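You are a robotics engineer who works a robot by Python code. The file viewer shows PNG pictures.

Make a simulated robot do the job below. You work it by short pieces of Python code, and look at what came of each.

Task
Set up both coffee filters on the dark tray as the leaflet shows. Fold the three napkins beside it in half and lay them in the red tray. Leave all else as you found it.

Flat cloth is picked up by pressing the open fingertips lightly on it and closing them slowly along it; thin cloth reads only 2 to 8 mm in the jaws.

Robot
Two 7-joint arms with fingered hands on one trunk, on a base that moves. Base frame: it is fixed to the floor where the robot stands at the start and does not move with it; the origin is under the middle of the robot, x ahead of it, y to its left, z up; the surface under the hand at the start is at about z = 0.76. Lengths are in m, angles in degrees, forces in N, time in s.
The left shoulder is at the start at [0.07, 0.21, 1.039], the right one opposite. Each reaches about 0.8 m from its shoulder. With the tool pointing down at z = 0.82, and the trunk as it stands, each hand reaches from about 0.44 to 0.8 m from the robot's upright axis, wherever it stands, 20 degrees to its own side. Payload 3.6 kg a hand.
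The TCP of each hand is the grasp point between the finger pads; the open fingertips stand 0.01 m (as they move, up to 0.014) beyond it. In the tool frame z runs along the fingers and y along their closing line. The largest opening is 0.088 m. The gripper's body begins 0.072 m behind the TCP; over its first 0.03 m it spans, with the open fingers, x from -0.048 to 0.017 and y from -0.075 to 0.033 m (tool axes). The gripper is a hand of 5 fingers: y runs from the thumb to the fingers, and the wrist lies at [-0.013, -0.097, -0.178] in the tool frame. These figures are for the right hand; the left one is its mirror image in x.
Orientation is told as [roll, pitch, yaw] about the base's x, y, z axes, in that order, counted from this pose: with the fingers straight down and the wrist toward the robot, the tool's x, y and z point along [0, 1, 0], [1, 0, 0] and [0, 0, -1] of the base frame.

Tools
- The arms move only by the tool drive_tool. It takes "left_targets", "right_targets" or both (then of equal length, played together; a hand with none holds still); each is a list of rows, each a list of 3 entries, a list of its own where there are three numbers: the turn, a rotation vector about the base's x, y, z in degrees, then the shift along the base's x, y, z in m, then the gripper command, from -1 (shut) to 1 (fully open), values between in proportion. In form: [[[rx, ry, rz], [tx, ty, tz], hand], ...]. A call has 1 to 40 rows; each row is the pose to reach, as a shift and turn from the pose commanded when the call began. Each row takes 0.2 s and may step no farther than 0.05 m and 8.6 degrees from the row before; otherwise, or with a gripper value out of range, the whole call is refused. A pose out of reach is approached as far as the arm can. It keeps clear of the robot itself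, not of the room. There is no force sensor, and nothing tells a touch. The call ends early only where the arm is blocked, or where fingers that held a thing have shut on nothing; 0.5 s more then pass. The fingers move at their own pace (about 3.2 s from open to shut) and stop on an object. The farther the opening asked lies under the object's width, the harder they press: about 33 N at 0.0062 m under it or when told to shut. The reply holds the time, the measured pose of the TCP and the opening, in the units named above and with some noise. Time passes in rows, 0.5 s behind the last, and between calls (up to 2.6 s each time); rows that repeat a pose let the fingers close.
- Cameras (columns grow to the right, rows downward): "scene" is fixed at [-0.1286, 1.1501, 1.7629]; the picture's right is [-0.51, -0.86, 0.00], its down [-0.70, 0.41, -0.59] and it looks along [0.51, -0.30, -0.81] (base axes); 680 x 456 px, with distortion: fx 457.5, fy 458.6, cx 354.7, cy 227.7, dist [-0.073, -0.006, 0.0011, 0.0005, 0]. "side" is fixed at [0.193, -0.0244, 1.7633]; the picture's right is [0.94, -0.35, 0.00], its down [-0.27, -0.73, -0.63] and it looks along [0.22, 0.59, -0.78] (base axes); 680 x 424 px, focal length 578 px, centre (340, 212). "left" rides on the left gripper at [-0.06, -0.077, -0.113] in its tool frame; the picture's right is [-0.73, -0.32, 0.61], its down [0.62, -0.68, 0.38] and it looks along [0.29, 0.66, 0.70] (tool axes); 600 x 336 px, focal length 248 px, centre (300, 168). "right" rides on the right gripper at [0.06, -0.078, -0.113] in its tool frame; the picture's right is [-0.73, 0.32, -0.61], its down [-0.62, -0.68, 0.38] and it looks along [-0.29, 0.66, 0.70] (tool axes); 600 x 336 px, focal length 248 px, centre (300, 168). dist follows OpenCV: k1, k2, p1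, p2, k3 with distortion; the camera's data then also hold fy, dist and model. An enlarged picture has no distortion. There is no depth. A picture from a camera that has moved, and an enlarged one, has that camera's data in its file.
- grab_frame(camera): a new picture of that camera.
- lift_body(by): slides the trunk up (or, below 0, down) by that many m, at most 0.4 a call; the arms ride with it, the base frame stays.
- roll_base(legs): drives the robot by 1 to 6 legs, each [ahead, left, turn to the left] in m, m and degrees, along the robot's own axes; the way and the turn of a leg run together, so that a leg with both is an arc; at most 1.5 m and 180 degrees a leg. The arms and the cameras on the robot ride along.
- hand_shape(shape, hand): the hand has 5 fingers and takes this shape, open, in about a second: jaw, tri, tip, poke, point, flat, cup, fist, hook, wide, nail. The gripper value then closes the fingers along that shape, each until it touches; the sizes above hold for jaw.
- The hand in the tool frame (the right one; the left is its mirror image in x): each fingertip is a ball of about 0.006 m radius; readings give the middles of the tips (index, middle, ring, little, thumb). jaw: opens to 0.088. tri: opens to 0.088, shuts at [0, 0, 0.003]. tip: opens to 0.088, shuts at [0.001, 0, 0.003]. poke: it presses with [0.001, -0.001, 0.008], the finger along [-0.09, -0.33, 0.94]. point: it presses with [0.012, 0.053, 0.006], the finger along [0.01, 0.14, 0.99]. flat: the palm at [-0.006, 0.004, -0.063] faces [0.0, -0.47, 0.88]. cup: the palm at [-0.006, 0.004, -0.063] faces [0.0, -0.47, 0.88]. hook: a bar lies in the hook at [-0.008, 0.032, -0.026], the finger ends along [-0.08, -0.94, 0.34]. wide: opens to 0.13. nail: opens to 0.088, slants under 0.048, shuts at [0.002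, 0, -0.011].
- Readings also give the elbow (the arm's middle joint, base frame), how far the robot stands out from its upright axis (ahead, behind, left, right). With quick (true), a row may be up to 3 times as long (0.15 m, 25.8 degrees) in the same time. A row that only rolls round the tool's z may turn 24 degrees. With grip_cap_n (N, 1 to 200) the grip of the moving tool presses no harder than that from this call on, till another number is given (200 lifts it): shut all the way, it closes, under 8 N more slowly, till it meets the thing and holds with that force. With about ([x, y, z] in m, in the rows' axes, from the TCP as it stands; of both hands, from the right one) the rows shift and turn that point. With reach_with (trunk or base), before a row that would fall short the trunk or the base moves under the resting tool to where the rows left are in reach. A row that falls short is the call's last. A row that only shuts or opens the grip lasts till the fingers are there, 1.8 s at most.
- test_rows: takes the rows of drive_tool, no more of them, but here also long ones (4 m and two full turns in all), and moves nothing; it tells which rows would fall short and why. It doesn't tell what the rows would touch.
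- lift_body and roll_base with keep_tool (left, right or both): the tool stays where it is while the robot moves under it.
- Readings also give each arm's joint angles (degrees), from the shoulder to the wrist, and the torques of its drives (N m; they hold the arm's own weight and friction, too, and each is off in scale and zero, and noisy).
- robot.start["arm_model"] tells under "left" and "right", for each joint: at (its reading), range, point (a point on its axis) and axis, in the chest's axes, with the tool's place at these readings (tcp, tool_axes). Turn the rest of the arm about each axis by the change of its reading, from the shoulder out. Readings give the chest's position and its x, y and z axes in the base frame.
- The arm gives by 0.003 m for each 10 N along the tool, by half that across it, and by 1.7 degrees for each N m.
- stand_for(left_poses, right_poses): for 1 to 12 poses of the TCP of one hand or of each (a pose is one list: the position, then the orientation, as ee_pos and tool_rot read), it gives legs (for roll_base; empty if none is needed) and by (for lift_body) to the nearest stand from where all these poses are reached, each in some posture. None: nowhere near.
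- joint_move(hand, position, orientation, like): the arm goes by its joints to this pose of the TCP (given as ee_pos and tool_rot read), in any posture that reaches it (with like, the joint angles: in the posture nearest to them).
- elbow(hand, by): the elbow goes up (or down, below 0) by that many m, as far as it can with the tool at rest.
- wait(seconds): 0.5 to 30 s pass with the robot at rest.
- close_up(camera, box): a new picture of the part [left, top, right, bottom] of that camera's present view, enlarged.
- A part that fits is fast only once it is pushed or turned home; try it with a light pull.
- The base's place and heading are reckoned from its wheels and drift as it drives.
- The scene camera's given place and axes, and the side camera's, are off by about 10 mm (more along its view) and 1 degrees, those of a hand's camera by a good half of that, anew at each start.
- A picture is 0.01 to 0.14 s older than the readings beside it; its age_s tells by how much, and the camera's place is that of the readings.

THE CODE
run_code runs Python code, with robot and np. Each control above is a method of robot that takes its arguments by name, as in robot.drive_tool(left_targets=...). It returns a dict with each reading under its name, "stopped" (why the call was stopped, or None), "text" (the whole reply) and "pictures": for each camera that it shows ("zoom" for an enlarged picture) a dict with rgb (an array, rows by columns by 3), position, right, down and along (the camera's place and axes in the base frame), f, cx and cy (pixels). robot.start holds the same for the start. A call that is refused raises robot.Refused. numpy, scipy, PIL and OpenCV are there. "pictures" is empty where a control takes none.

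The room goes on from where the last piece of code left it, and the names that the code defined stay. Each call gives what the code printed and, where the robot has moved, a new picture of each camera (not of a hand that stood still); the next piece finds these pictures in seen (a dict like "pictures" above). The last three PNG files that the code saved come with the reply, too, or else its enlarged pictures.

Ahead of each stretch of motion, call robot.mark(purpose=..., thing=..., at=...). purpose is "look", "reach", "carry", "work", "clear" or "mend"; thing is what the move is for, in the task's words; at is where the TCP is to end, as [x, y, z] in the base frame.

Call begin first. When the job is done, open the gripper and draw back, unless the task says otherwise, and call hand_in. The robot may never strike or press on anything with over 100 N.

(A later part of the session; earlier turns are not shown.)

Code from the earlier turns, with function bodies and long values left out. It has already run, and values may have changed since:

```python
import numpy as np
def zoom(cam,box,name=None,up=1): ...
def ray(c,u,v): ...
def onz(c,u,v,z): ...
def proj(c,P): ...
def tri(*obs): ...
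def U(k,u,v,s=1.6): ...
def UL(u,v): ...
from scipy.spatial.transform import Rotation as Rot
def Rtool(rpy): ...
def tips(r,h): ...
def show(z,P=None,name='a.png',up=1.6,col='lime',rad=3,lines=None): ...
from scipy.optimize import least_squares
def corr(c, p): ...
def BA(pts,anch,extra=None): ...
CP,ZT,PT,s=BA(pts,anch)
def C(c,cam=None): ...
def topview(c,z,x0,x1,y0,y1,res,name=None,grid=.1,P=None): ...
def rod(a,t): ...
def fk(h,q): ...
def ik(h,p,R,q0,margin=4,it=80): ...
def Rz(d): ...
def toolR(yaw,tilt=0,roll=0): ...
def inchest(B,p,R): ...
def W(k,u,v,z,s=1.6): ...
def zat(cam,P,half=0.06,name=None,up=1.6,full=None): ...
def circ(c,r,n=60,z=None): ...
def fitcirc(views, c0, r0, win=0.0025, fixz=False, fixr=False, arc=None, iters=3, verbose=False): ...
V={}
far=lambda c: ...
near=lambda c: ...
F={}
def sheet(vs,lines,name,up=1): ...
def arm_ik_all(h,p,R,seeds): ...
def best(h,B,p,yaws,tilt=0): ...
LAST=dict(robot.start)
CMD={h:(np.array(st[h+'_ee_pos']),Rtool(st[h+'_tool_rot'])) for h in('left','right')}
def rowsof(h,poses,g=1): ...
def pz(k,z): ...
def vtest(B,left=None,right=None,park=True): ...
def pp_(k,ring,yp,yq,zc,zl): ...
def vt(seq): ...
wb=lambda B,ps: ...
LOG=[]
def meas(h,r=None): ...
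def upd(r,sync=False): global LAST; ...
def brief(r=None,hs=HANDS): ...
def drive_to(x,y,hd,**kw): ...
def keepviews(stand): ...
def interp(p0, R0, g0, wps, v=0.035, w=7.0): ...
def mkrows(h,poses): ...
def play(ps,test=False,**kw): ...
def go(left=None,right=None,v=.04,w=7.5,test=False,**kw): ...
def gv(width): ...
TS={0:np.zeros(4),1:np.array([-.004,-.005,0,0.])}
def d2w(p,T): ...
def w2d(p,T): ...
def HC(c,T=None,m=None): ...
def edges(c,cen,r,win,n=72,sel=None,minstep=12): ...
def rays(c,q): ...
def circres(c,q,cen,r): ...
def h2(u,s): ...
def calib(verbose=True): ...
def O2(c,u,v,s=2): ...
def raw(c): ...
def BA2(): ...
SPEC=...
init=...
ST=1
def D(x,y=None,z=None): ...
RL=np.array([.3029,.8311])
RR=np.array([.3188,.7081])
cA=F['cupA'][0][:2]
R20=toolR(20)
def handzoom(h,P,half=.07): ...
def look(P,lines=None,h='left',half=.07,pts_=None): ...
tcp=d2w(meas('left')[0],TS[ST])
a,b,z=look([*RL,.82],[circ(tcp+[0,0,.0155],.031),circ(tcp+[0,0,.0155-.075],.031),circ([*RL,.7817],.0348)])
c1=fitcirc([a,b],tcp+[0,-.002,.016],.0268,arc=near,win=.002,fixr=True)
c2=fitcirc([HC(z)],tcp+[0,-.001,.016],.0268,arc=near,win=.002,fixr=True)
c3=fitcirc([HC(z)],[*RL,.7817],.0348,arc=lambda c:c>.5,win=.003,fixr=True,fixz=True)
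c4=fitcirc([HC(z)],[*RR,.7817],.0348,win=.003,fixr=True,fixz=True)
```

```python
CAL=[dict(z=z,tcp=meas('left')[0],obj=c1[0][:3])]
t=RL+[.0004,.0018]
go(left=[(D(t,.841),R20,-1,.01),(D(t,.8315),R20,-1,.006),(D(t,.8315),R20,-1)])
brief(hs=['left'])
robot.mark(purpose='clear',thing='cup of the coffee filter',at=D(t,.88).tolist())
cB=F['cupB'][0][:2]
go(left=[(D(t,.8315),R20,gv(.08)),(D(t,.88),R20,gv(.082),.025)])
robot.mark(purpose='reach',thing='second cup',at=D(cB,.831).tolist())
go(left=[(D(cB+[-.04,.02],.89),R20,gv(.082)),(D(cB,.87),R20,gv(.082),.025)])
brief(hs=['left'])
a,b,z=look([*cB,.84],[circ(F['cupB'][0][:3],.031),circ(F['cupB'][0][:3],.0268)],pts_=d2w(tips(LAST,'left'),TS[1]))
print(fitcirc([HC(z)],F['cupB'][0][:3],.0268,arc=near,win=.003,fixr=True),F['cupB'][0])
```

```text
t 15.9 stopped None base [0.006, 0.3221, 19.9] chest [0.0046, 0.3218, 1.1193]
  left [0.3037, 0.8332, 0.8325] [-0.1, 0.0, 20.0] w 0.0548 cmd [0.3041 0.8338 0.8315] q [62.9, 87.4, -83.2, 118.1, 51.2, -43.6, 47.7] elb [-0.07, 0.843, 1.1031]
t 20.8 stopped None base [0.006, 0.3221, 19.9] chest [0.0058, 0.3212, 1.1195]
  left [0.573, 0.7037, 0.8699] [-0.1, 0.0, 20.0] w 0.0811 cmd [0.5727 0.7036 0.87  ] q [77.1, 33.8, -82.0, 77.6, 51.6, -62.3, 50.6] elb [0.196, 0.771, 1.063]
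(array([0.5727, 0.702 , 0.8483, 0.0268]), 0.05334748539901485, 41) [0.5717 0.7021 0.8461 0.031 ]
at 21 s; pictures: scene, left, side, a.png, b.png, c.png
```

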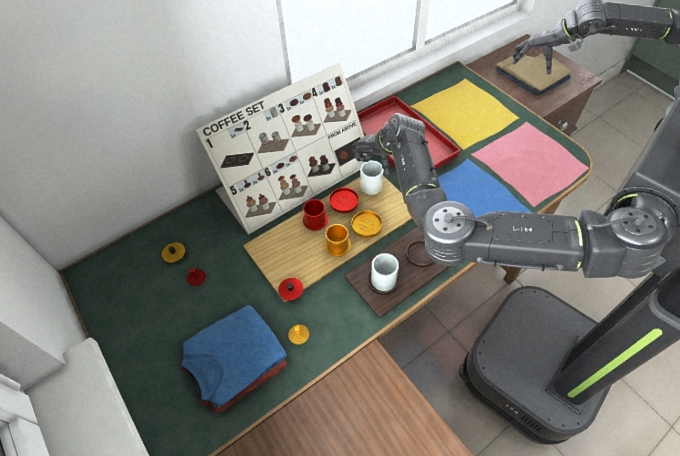

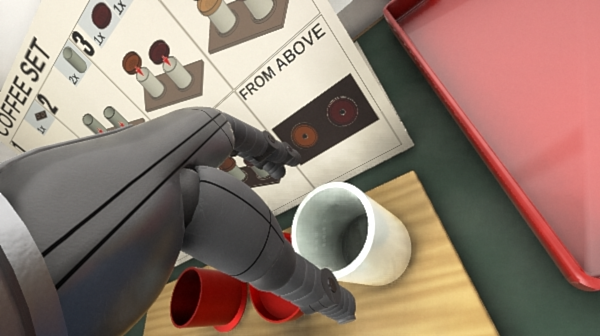

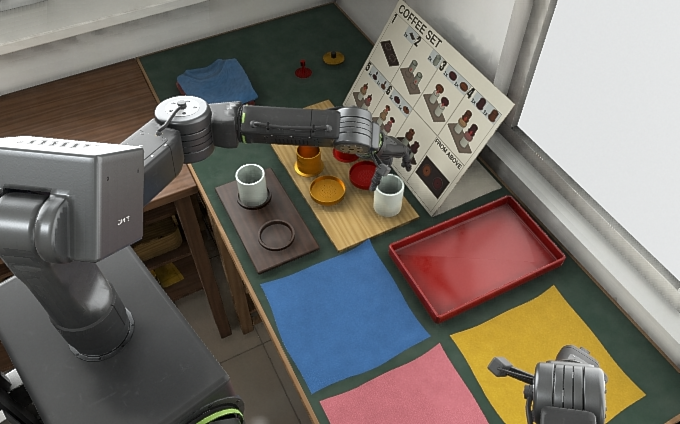

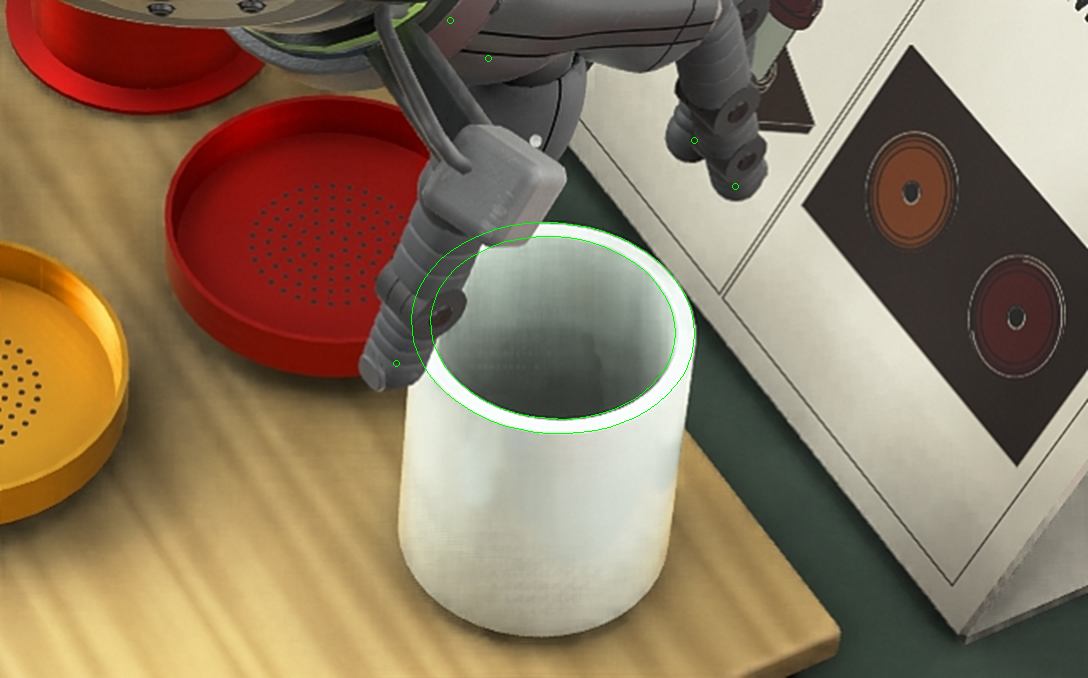

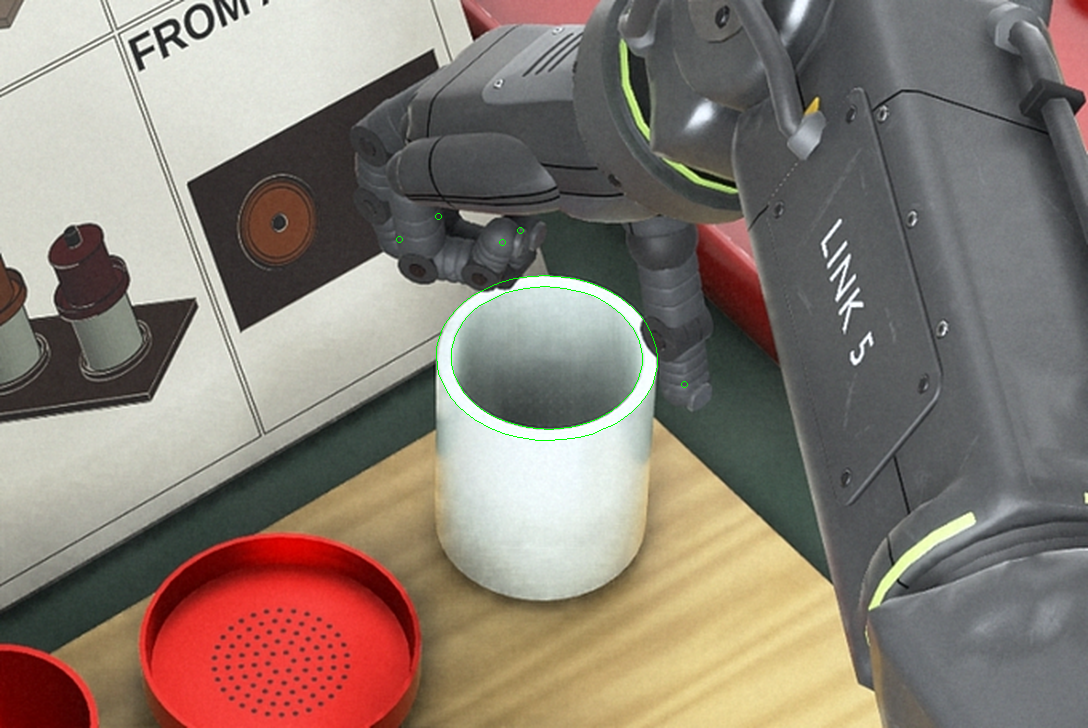

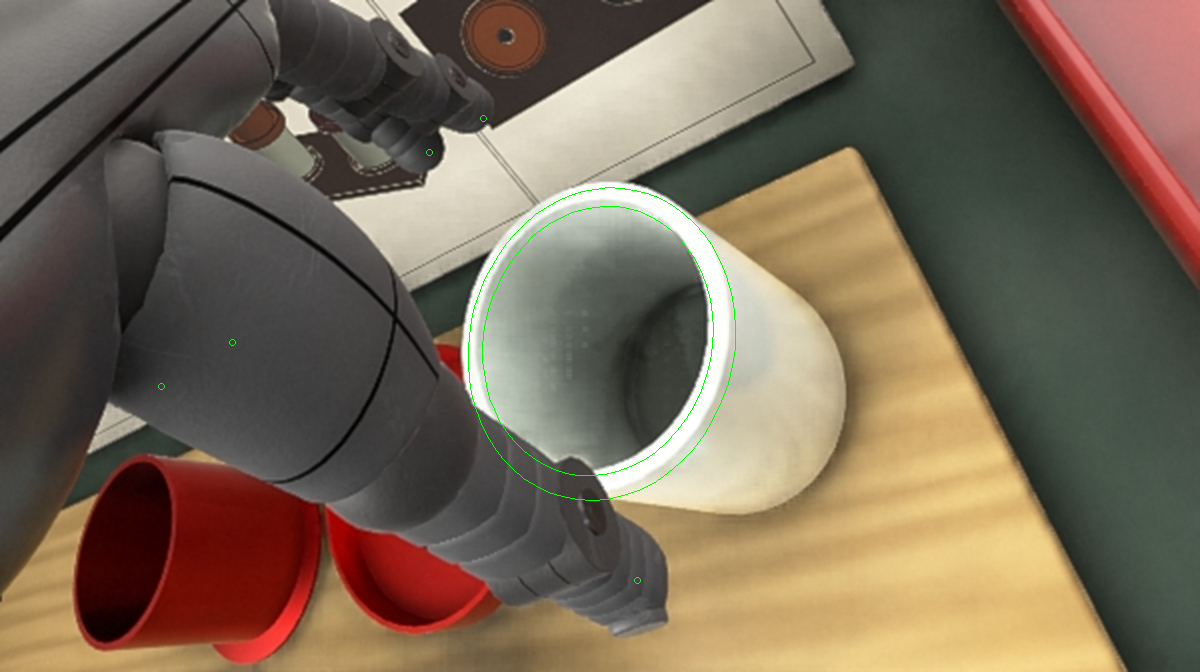

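```python
CAL.append(dict(z=z,tcp=meas('left')[0],obj=F['cupB'][0][:3]))
off=np.array([.0004,.0012])
go(left=[(D(cB+off*.5,.831),R20,gv(.076),.02),(D(cB+off*.5,.831),R20,gv(.076)),(D(cB+off*.5,.831),R20,-1)],grip_cap_n=12)
brief(hs=['left'])
robot.mark(purpose='carry',thing='second cup',at=D(RR,.832).tolist())
t=RR+[.0004,.0018]
go(left=[(D(cB,.865),R20,-1,.02),(D(t+[.03,0],.865),R20,-1),(D(t,.848),R20,-1,.02)])
brief(hs=['left'])
tcp=d2w(meas('left')[0],TS[ST])
a,b,z=look([*RR,.82],[circ([*RR,tcp[2]+.0155],.031),circ([*RR,.7817],.0348)])
c1=fitcirc([a],[*RR,tcp[2]+.0155],.0268,arc=near,win=.002,fixr=True,fixz=True);print(c1,c1[0][:3]-tcp,RR)
c2=fitcirc([HC(z)],tcp+[0,-.001,.016],.0268,arc=near,win=.002,fixr=True);print(c2,c2[0][:3]-tcp)
```

```text
t 23.2 stopped None base [0.006, 0.3221, 19.9] chest [0.0061, 0.3213, 1.1195]
  left [0.573, 0.7038, 0.8309] [0.0, 0.0, 20.0] w 0.0649 cmd [0.5729 0.7042 0.831 ] q [73.2, 32.8, -82.6, 75.2, 48.5, -58.6, 51.5] elb [0.196, 0.765, 1.044]
t 26.4 stopped None base [0.006, 0.3221, 19.9] chest [0.0048, 0.3215, 1.1178]
  left [0.3201, 0.7102, 0.8483] [-0.1, 0.0, 20.0] w 0.059 cmd [0.3202 0.7108 0.848 ] q [66.8, 76.8, -85.7, 134.8, 38.2, -64.3, 70.1] elb [-0.017, 0.848, 1.081]
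(array([0.3189, 0.7076, 0.8638, 0.0268]), 0.14058130111436506, 38) [-0.0002 -0.0017  0.0155] [0.3188 0.7081]
(array([0.3175, 0.7051, 0.8724, 0.0268]), 0.29987215276377865, 36) [-0.0016 -0.0042  0.0241]
at 26 s; pictures: scene, left, side, a.png, b.png, c.png
```

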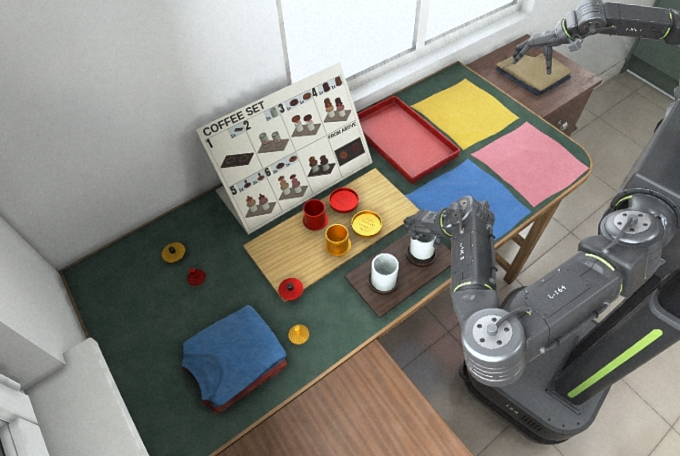

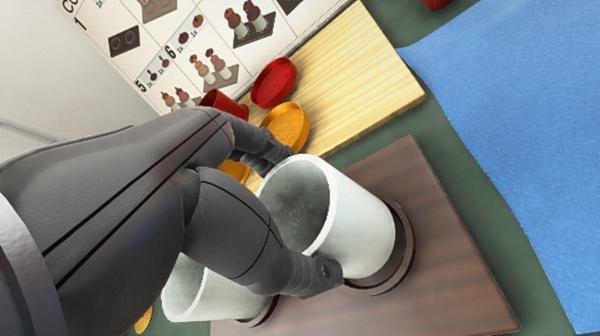

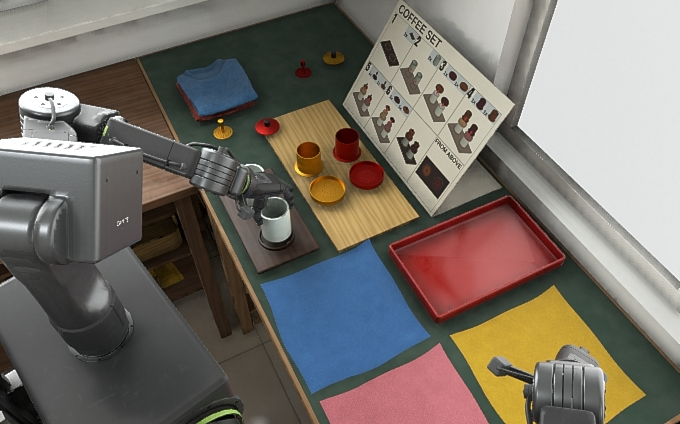

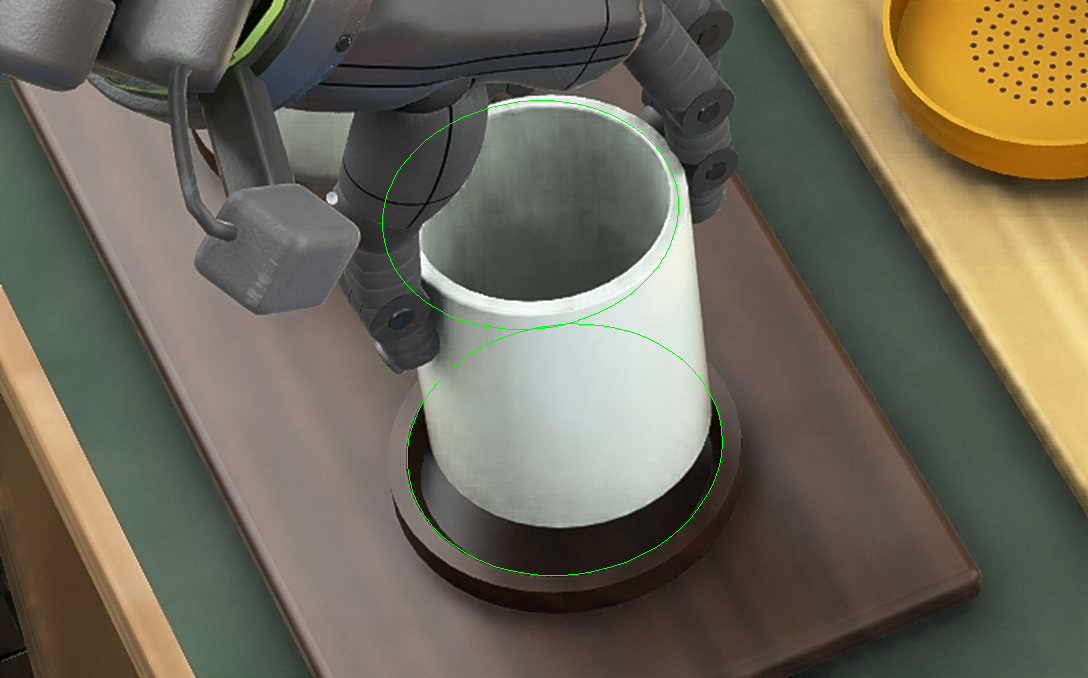

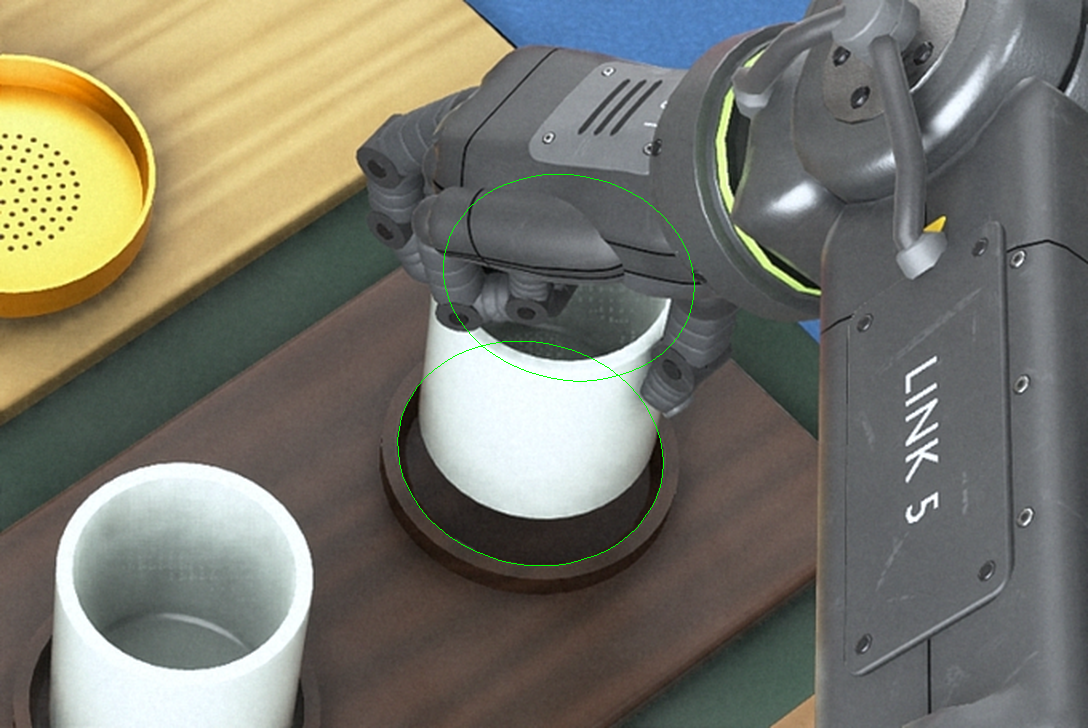

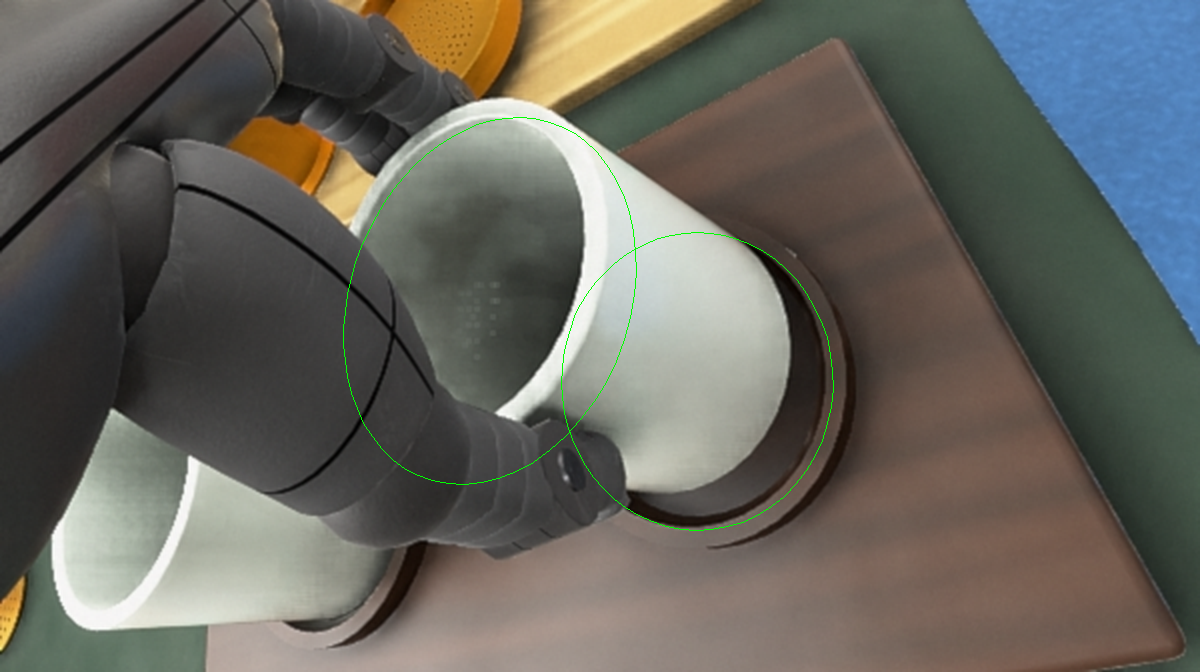

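```python
print(LAST['left_fingertips'],LOG[-2]['left_fingertips'])
def circ3(x,r,dz=0,n=60):
    R=Rot.from_rotvec([x[3],x[4],0]).as_matrix();t=np.linspace(0,2*np.pi,n+1)
    return np.array(x[:3])+np.stack([r*np.cos(t),r*np.sin(t),np.full(n+1,dz)],1)@R.T
def fitpose(obs,x0,prior=(.01,.01,.01,.2,.2)):
    # obs: (view,pixels,r,dz)
    def f(x):
        R=Rot.from_rotvec([x[3],x[4],0]).as_matrix();out=[]
        for c,q,r,dz in obs:
            o=R.T@(c['position']-x[:3]);d=rays(c,np.array(q,float))@R
            P=o+d*((dz-o[2])/d[:,2])[:,None];out+=list((np.hypot(P[:,0],P[:,1])-r)/.0003)
        return np.array(out+list((x-x0)/prior))
    s=least_squares(f,np.array(x0,float),loss='soft_l1',x_scale=[.001]*3+[.02]*2);return s.x,np.round(s.fun*.3,1)
px=lambda l,s:(np.array(l,float)+.5)/s-.5
obs=[(a,px([(430,258),(470,289),(530,301),(600,286),(650,251),(670,200),(650,145),(600,113),(545,105)],1.6),.0268,0),
 (b,px([(480,327),(520,351),(575,360),(630,344),(662,315)],1.6),.0268,0),
 (HC(z),px([(520,119),(560,150),(582,210),(584,265),(565,335),(535,380),(500,410)],2),.0268,0)]
x,e=fitpose(obs,np.array([*RR,.866,0,0]));print(x,np.degrees(x[3:]),e)
ln=[circ3(x,.0268),circ3(x,.031),circ3(x,.031,-.07)]
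print('bottom',circ3(x,0,-.073)[0],RR)
sheet([a,b,HC(z)],ln,'a.png')
```

```text
[[-0.0072, 0.0357, 0.003], [0.0071, 0.0349, 0.003], [0.0212, -0.0039, -0.0557], [0.0309, -0.0053, -0.0603], [-0.0001, -0.0332, 0.0036]] [[-0.0072, 0.0357, 0.003], [0.0071, 0.0349, 0.003], [0.0209, -0.0041, -0.0533], [0.0309, -0.0052, -0.0591], [0.0003, -0.0331, 0.0032]]
[ 0.3218  0.7096  0.8648 -0.0239 -0.0048] [-1.3722 -0.2769] [ 0.2  0.4  0.4  0.2  0.6  0.1 -0.2 -0.1  0.2 -0.   0.   0.4  0.8  1.5  1.5  0.  -1.5 -1.7 -1.5 -1.5 -1.4  0.1  0.  -0.  -0.  -0. ]
bottom [0.3221 0.7078 0.7919] [0.3188 0.7081]
at 26 s; pictures: a.png
```

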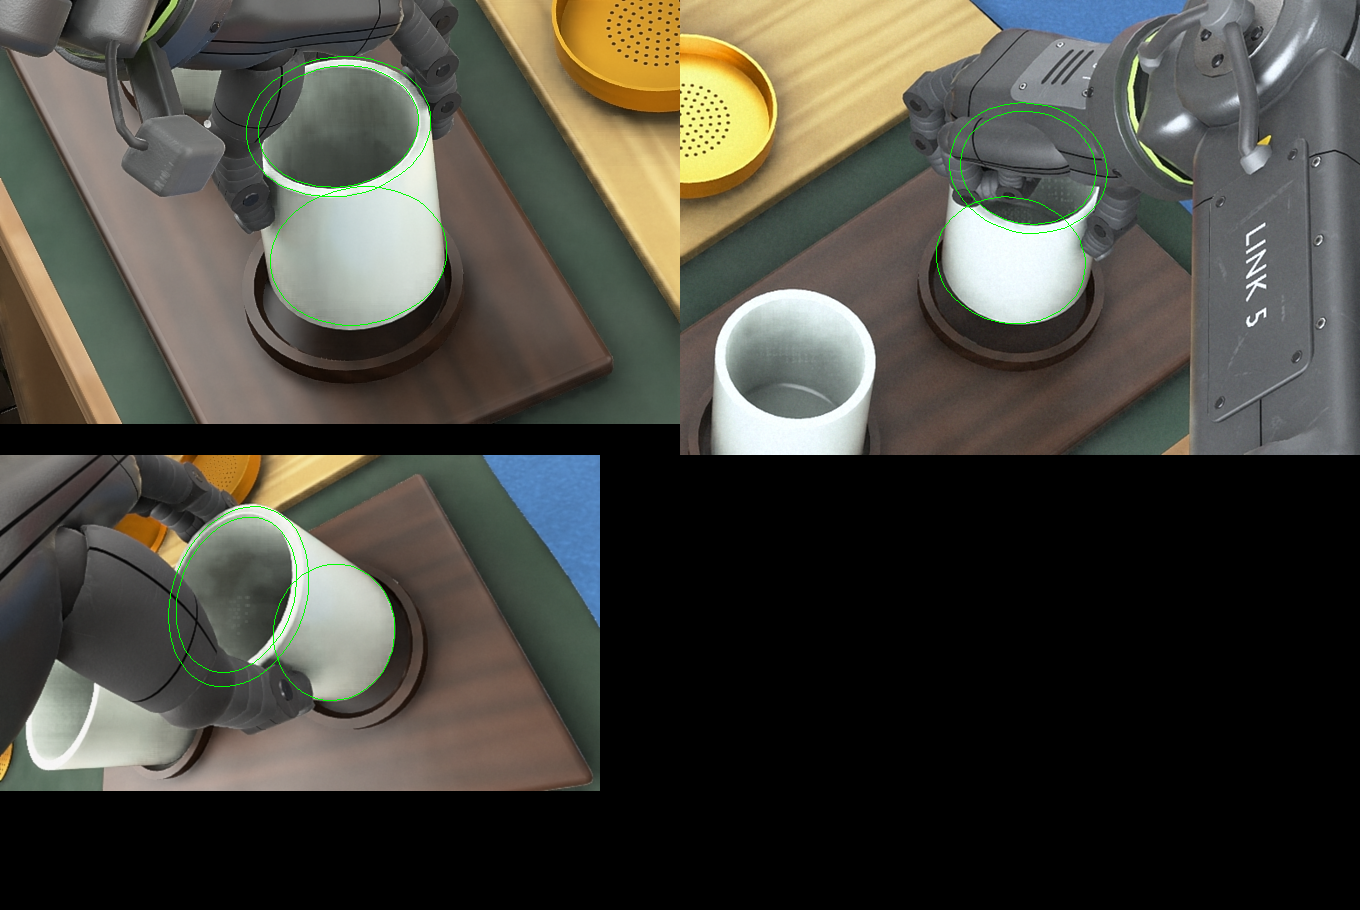

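```python
t=t+[-.0025,.001]
go(left=[(D(t,.841),R20,-1,.01),(D(t,.8315),R20,-1,.006),(D(t,.8315),R20,-1)])
brief(hs=['left'])
robot.mark(purpose='clear',thing='second cup',at=D(t,.88).tolist())
go(left=[(D(t,.8315),R20,gv(.08)),(D(t,.88),R20,1,.025)])
gs=F['gs'][0][:2];R35=toolR(35)
robot.mark(purpose='reach',thing='gold saucer',at=D(gs,.786).tolist())
go(left=[(D(gs+[-.04,-.02],.875),R35,1),(D(gs,.82),R35,1,.03)])
brief(hs=['left']);print(LAST['left_fingertips'])
a,b,z=look([*gs,.80],[circ(F['gs'][0][:3],.04)],pts_=d2w(tips(LAST,'left'),TS[1]))
print(fitcirc([HC(z)],F['gs'][0][:3],.04,win=.002,fixr=True,fixz=True),F['gs'][0])
```

```text
t 27.3 stopped None base [0.006, 0.3221, 19.9] chest [0.0048, 0.3215, 1.1178]
  left [0.3175, 0.7118, 0.8323] [-0.1, 0.0, 20.0] w 0.059 cmd [0.3177 0.7118 0.8315] q [64.6, 76.7, -86.7, 133.8, 35.1, -62.5, 71.3] elb [-0.018, 0.847, 1.077]
t 31.6 stopped None base [0.006, 0.3221, 19.9] chest [0.0053, 0.3214, 1.119]
  left [0.4603, 0.7849, 0.8207] [-0.2, 0.1, 35.0] w 0.0804 cmd [0.4611 0.7849 0.82  ] q [68.6, 54.4, -82.5, 97.1, 42.0, -64.2, 68.5] elb [0.096, 0.826, 1.049]
[[-0.0068, 0.0498, 0.0017], [0.0076, 0.0503, 0.0028], [0.0209, -0.0063, -0.0467], [0.0311, -0.007, -0.052], [0.0004, -0.0501, 0.0014]]
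(array([0.4604, 0.7851, 0.7909, 0.04  ]), 0.33519366399824974, 71) [0.4602 0.7837 0.7909 0.04  ]
at 34 s; pictures: scene, left, side, a.png, b.png, c.png
```

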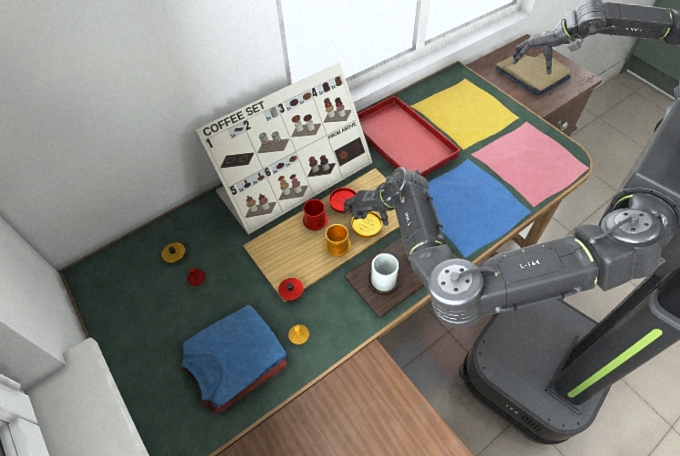

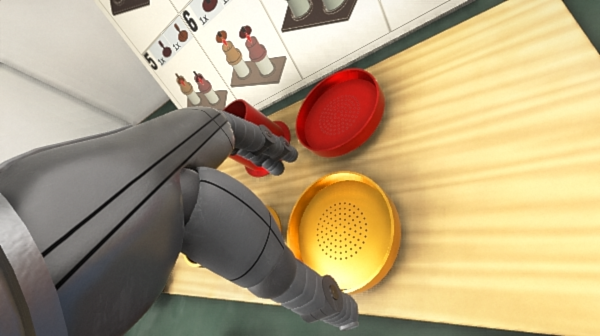

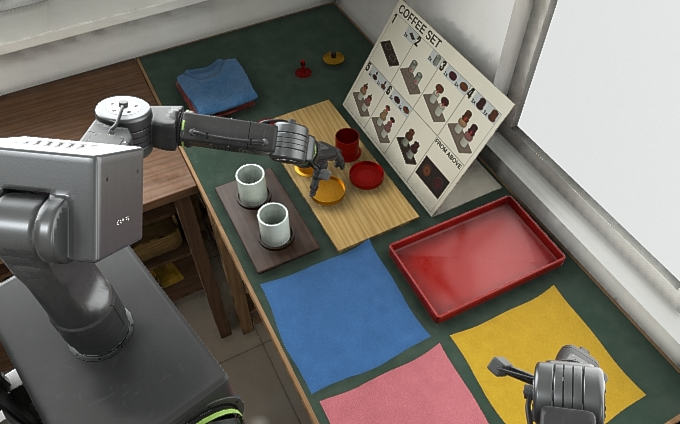

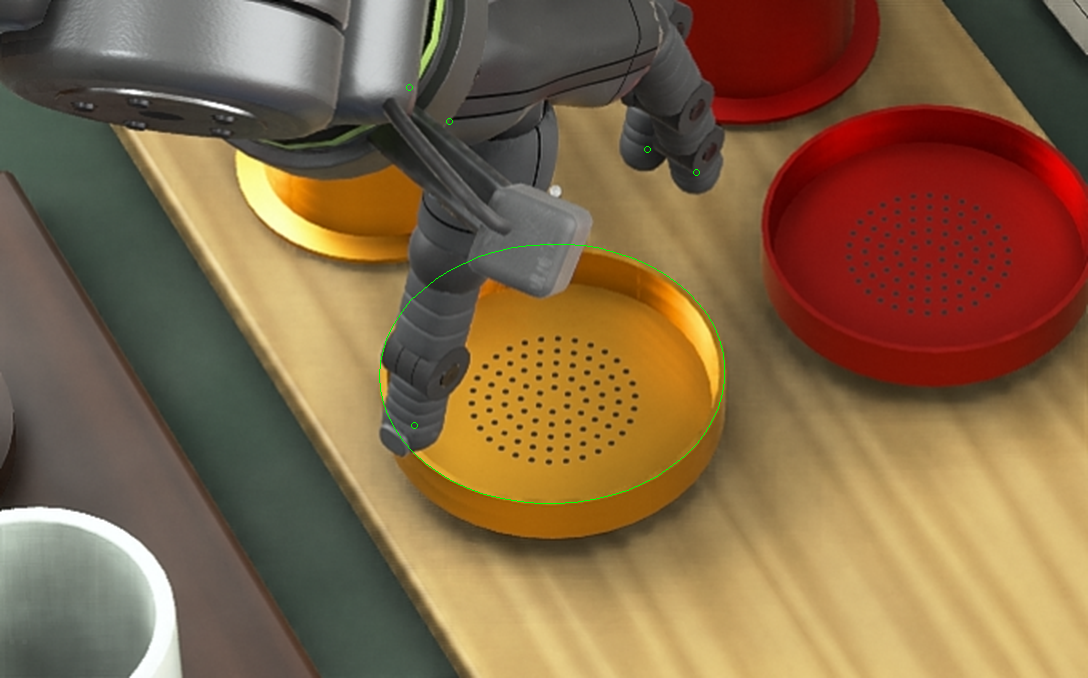

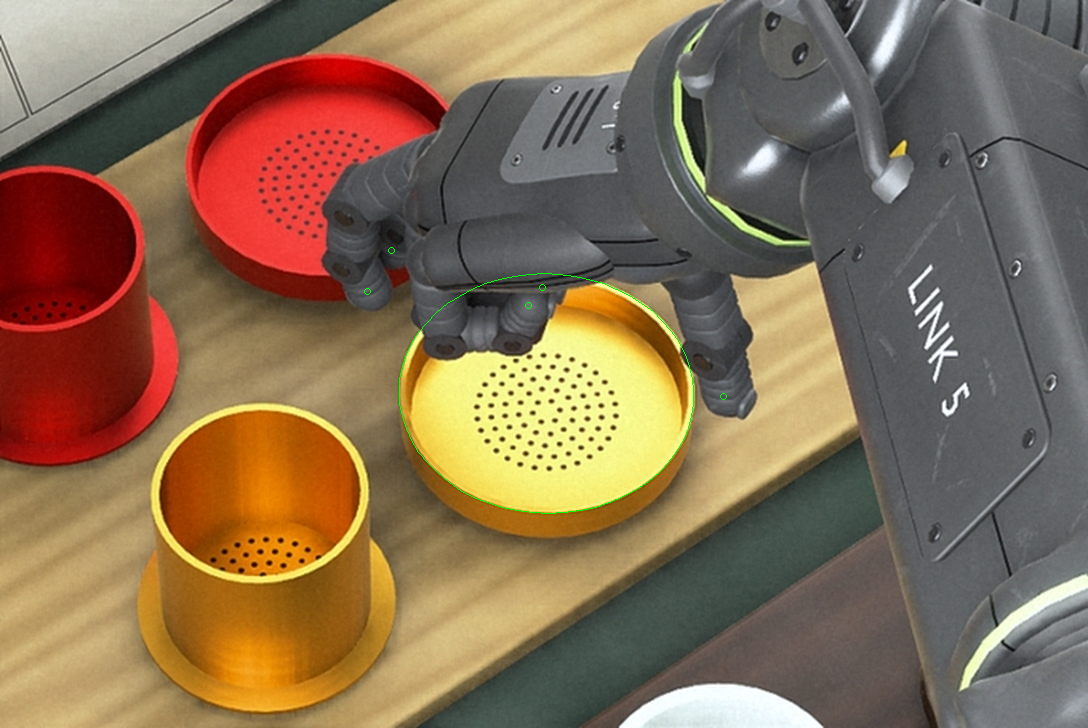

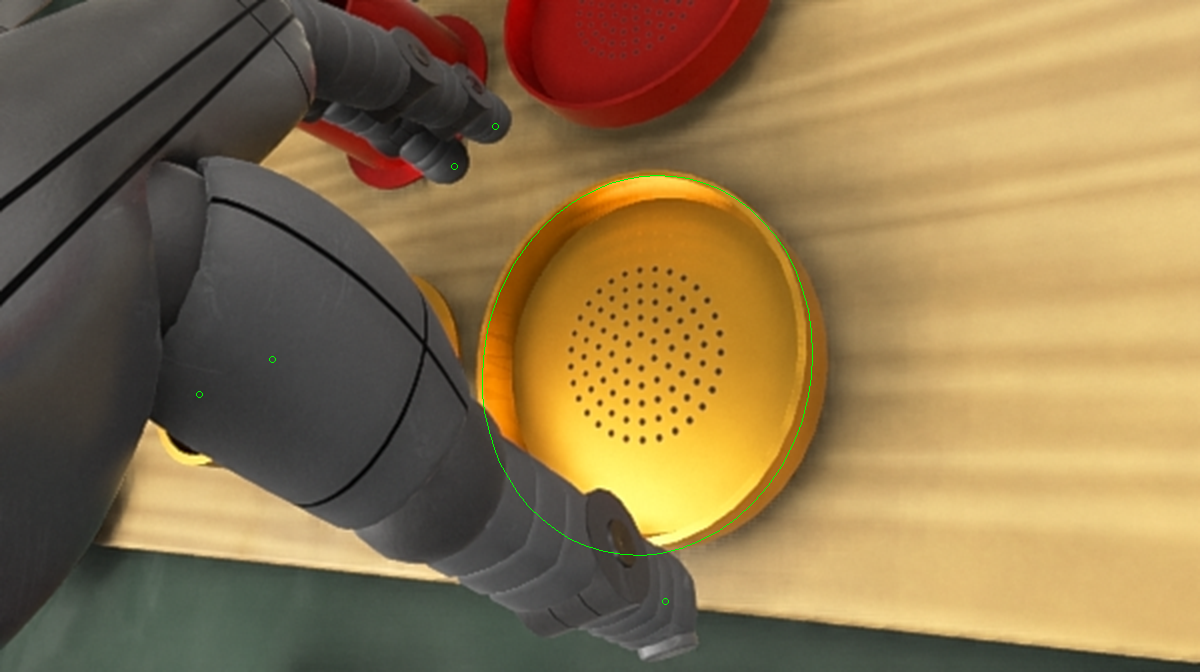

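```python
CAL.append(dict(z=z,tcp=meas('left')[0],obj=F['gs'][0][:3],tips=tips(LAST,'left')))
va=C(zat('side',[.31,.77,.84],.1));vb=C(zat('scene',[.31,.77,.84],.1))
cL=fitcirc([va,vb],[*RL,.8475],.0268,arc=near,win=.003,fixr=True);cR=fitcirc([va],[*RR,cL[0][2]],.0268,arc=near,win=.003,fixr=True,fixz=True);print(cL,cR,RL,RR)
CLp=cL[0][:3];CRp=cR[0][:3]
go(left=[(D(gs+[.0003,.0005],.80),R35,1,.02),(D(gs+[.0003,.0005],.7872),R35,1,.008),(D(gs+[.0003,.0005],.7872),R35,1),(D(gs+[.0003,.0005],.7872),R35,-1)],grip_cap_n=10)
brief(hs=['left']);print(LAST['left_fingertips'])
tcp=d2w(meas('left')[0],TS[ST])
a,b,z=look([*gs,.79],[circ(F['gs'][0][:3],.04),circ(CLp,.0268),circ(CRp,.0268)],pts_=d2w(tips(LAST,'left'),TS[1]))
```

```text
(array([0.3022, 0.8304, 0.8483, 0.0268]), 0.07493645458419955, 96) (array([0.3177, 0.7082, 0.8483, 0.0268]), 0.12184228889408795, 48) [0.3029 0.8311] [0.3188 0.7081]
t 40.0 stopped None base [0.006, 0.3221, 19.9] chest [0.0054, 0.3214, 1.119]
  left [0.4612, 0.785, 0.7877] [-0.2, 0.0, 35.0] w 0.0727 cmd [0.4614 0.7854 0.7872] q [65.1, 52.7, -83.2, 94.0, 38.7, -60.8, 70.1] elb [0.099, 0.82, 1.035]
[[-0.0077, 0.0432, 0.0032], [0.0073, 0.0439, 0.0033], [0.0209, -0.0057, -0.05], [0.0299, -0.0068, -0.0561], [0.0001, -0.0427, 0.0018]]
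at 40 s; pictures: scene, left, side, a.png, b.png, c.png
```

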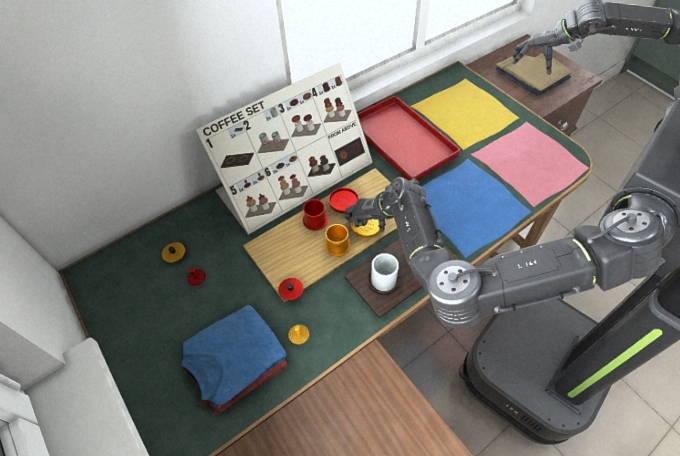

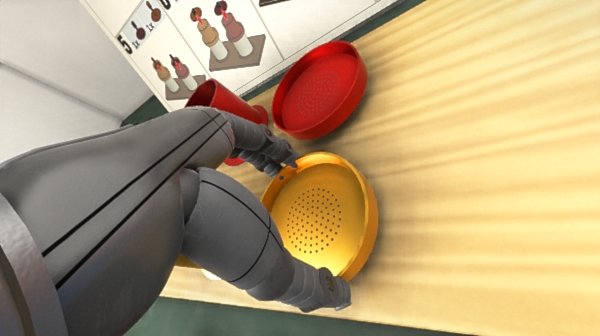

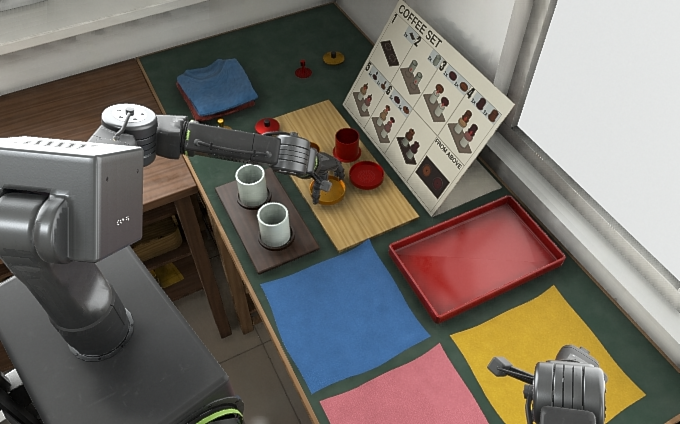

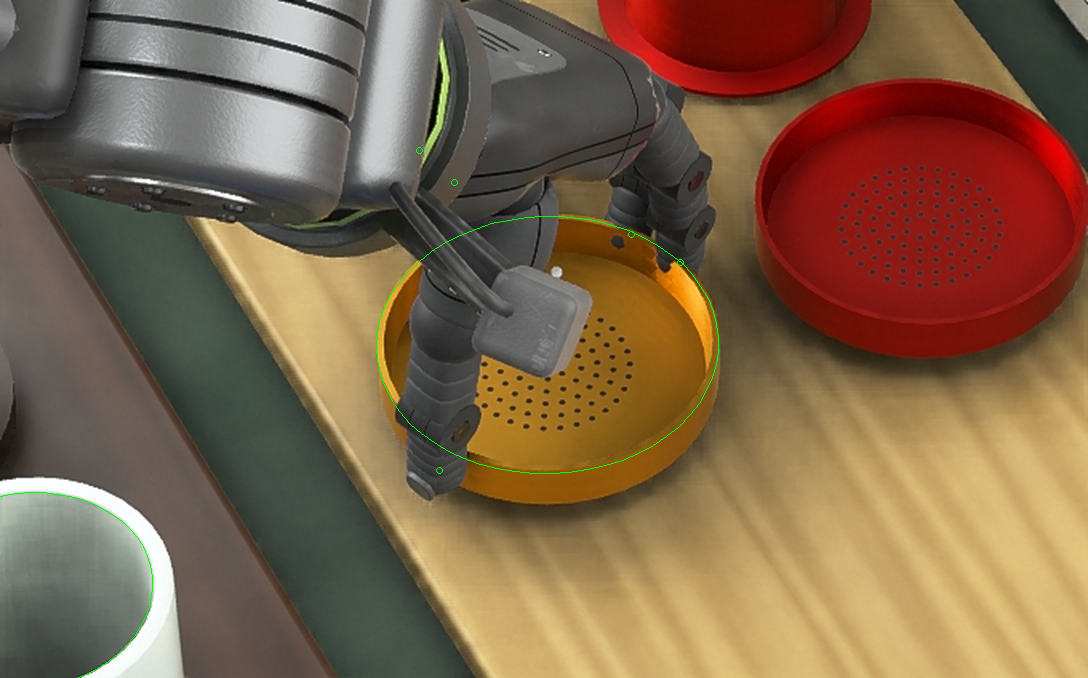

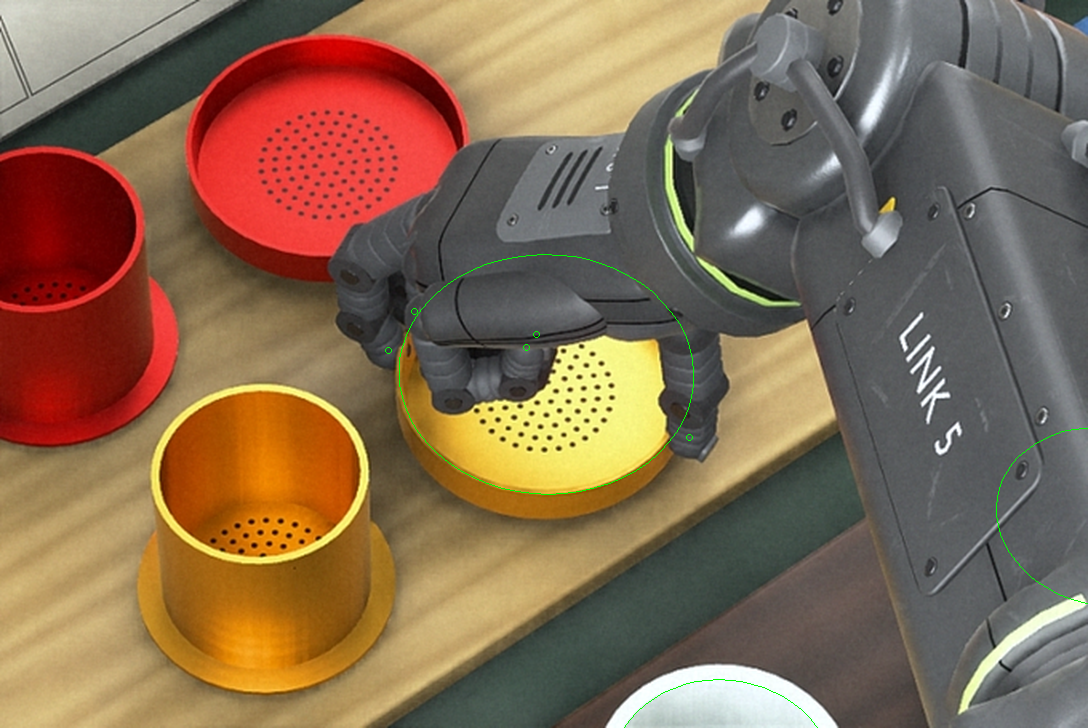

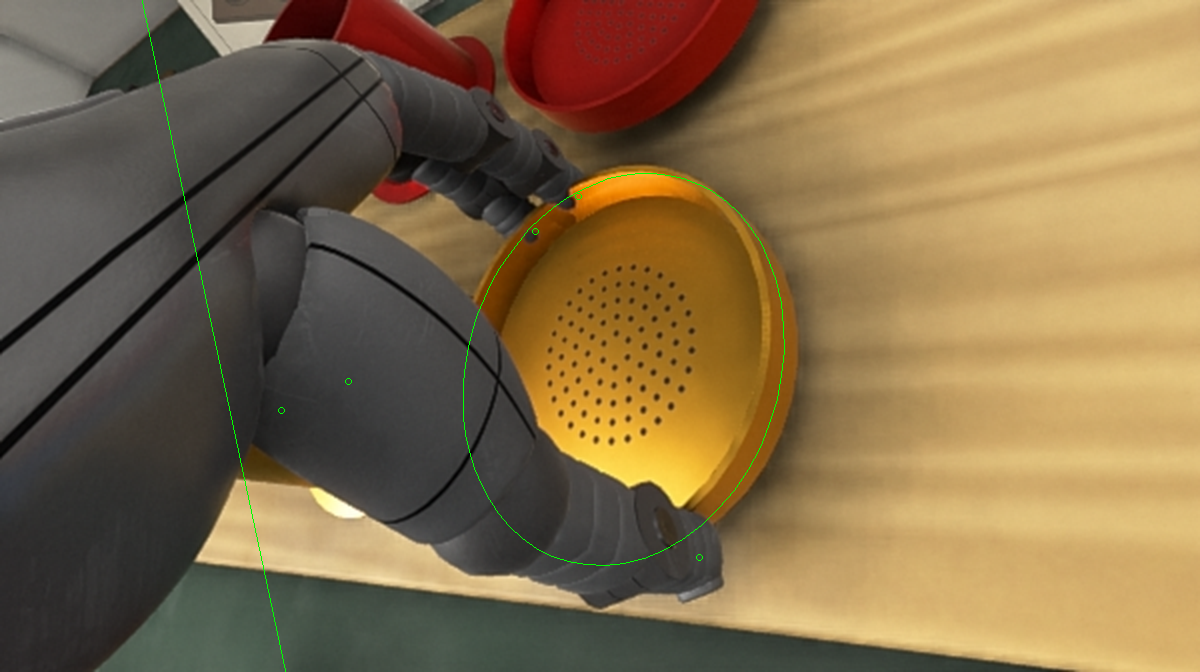

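```python
print('wall',[onz(a,*px([(548,503)],1.6)[0],zz) for zz in(.778,.78,.782)],[np.hypot(*(onz(a,*px([(548,503)],1.6)[0],zz)[:2]-gs)) for zz in(.778,.78,.782)])
CAL.append(dict(z=z,tcp=meas('left')[0],obj=F['gs'][0][:3],tips=tips(LAST,'left')))
robot.mark(purpose='carry',thing='gold saucer',at=D(CLp[:2],.857).tolist())
t=CLp[:2]+[.0003,.0005]
go(left=[(D(gs+[-.005,0],.83),R35,-1,.02),(D(gs+[-.03,.005],.88),R35,-1,.03),(D(t+[.02,-.005],.88),R35,-1),(D(t,.871),R35,-1,.02)])
brief(hs=['left']);print(LAST['left_fingertips'])
tcp=d2w(meas('left')[0],TS[ST]);zt_=tcp[2]+.0032
a,b,z=look([*CLp[:2],.86],[circ([*CLp[:2],zt_],.04),circ([*CLp[:2],zt_-.012],.04),circ(CLp,.031)])
print(fitcirc([a,b],[*CLp[:2],zt_],.04,win=.0015,fixr=True),CLp,zt_)
```

```text
wall [array([0.4475, 0.7479, 0.778 ]), array([0.447 , 0.7464, 0.78  ]), array([0.4465, 0.7448, 0.782 ])] [np.float64(0.037983552020532454), np.float64(0.03963909624038386), np.float64(0.04129468136357639)]
t 42.5 stopped None base [0.006, 0.3221, 19.9] chest [0.0043, 0.3216, 1.1196]
  left [0.3027, 0.8317, 0.8714] [-0.2, 0.0, 34.9] w 0.0716 cmd [0.3032 0.8317 0.871 ] q [66.2, 87.1, -79.6, 123.6, 48.0, -59.3, 64.5] elb [-0.067, 0.843, 1.107]
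[[-0.0077, 0.0432, 0.0032], [0.0089, 0.0444, 0.0035], [0.0208, -0.0054, -0.054], [0.0306, -0.0064, -0.0593], [0.0001, -0.0427, 0.0018]]
(array([0.3018, 0.8317, 0.8749, 0.04  ]), 0.1871147359601491, 147) [0.3022 0.8304 0.8483] 0.8745896512080611
at 43 s; pictures: scene, left, side, a.png, b.png, c.png
```

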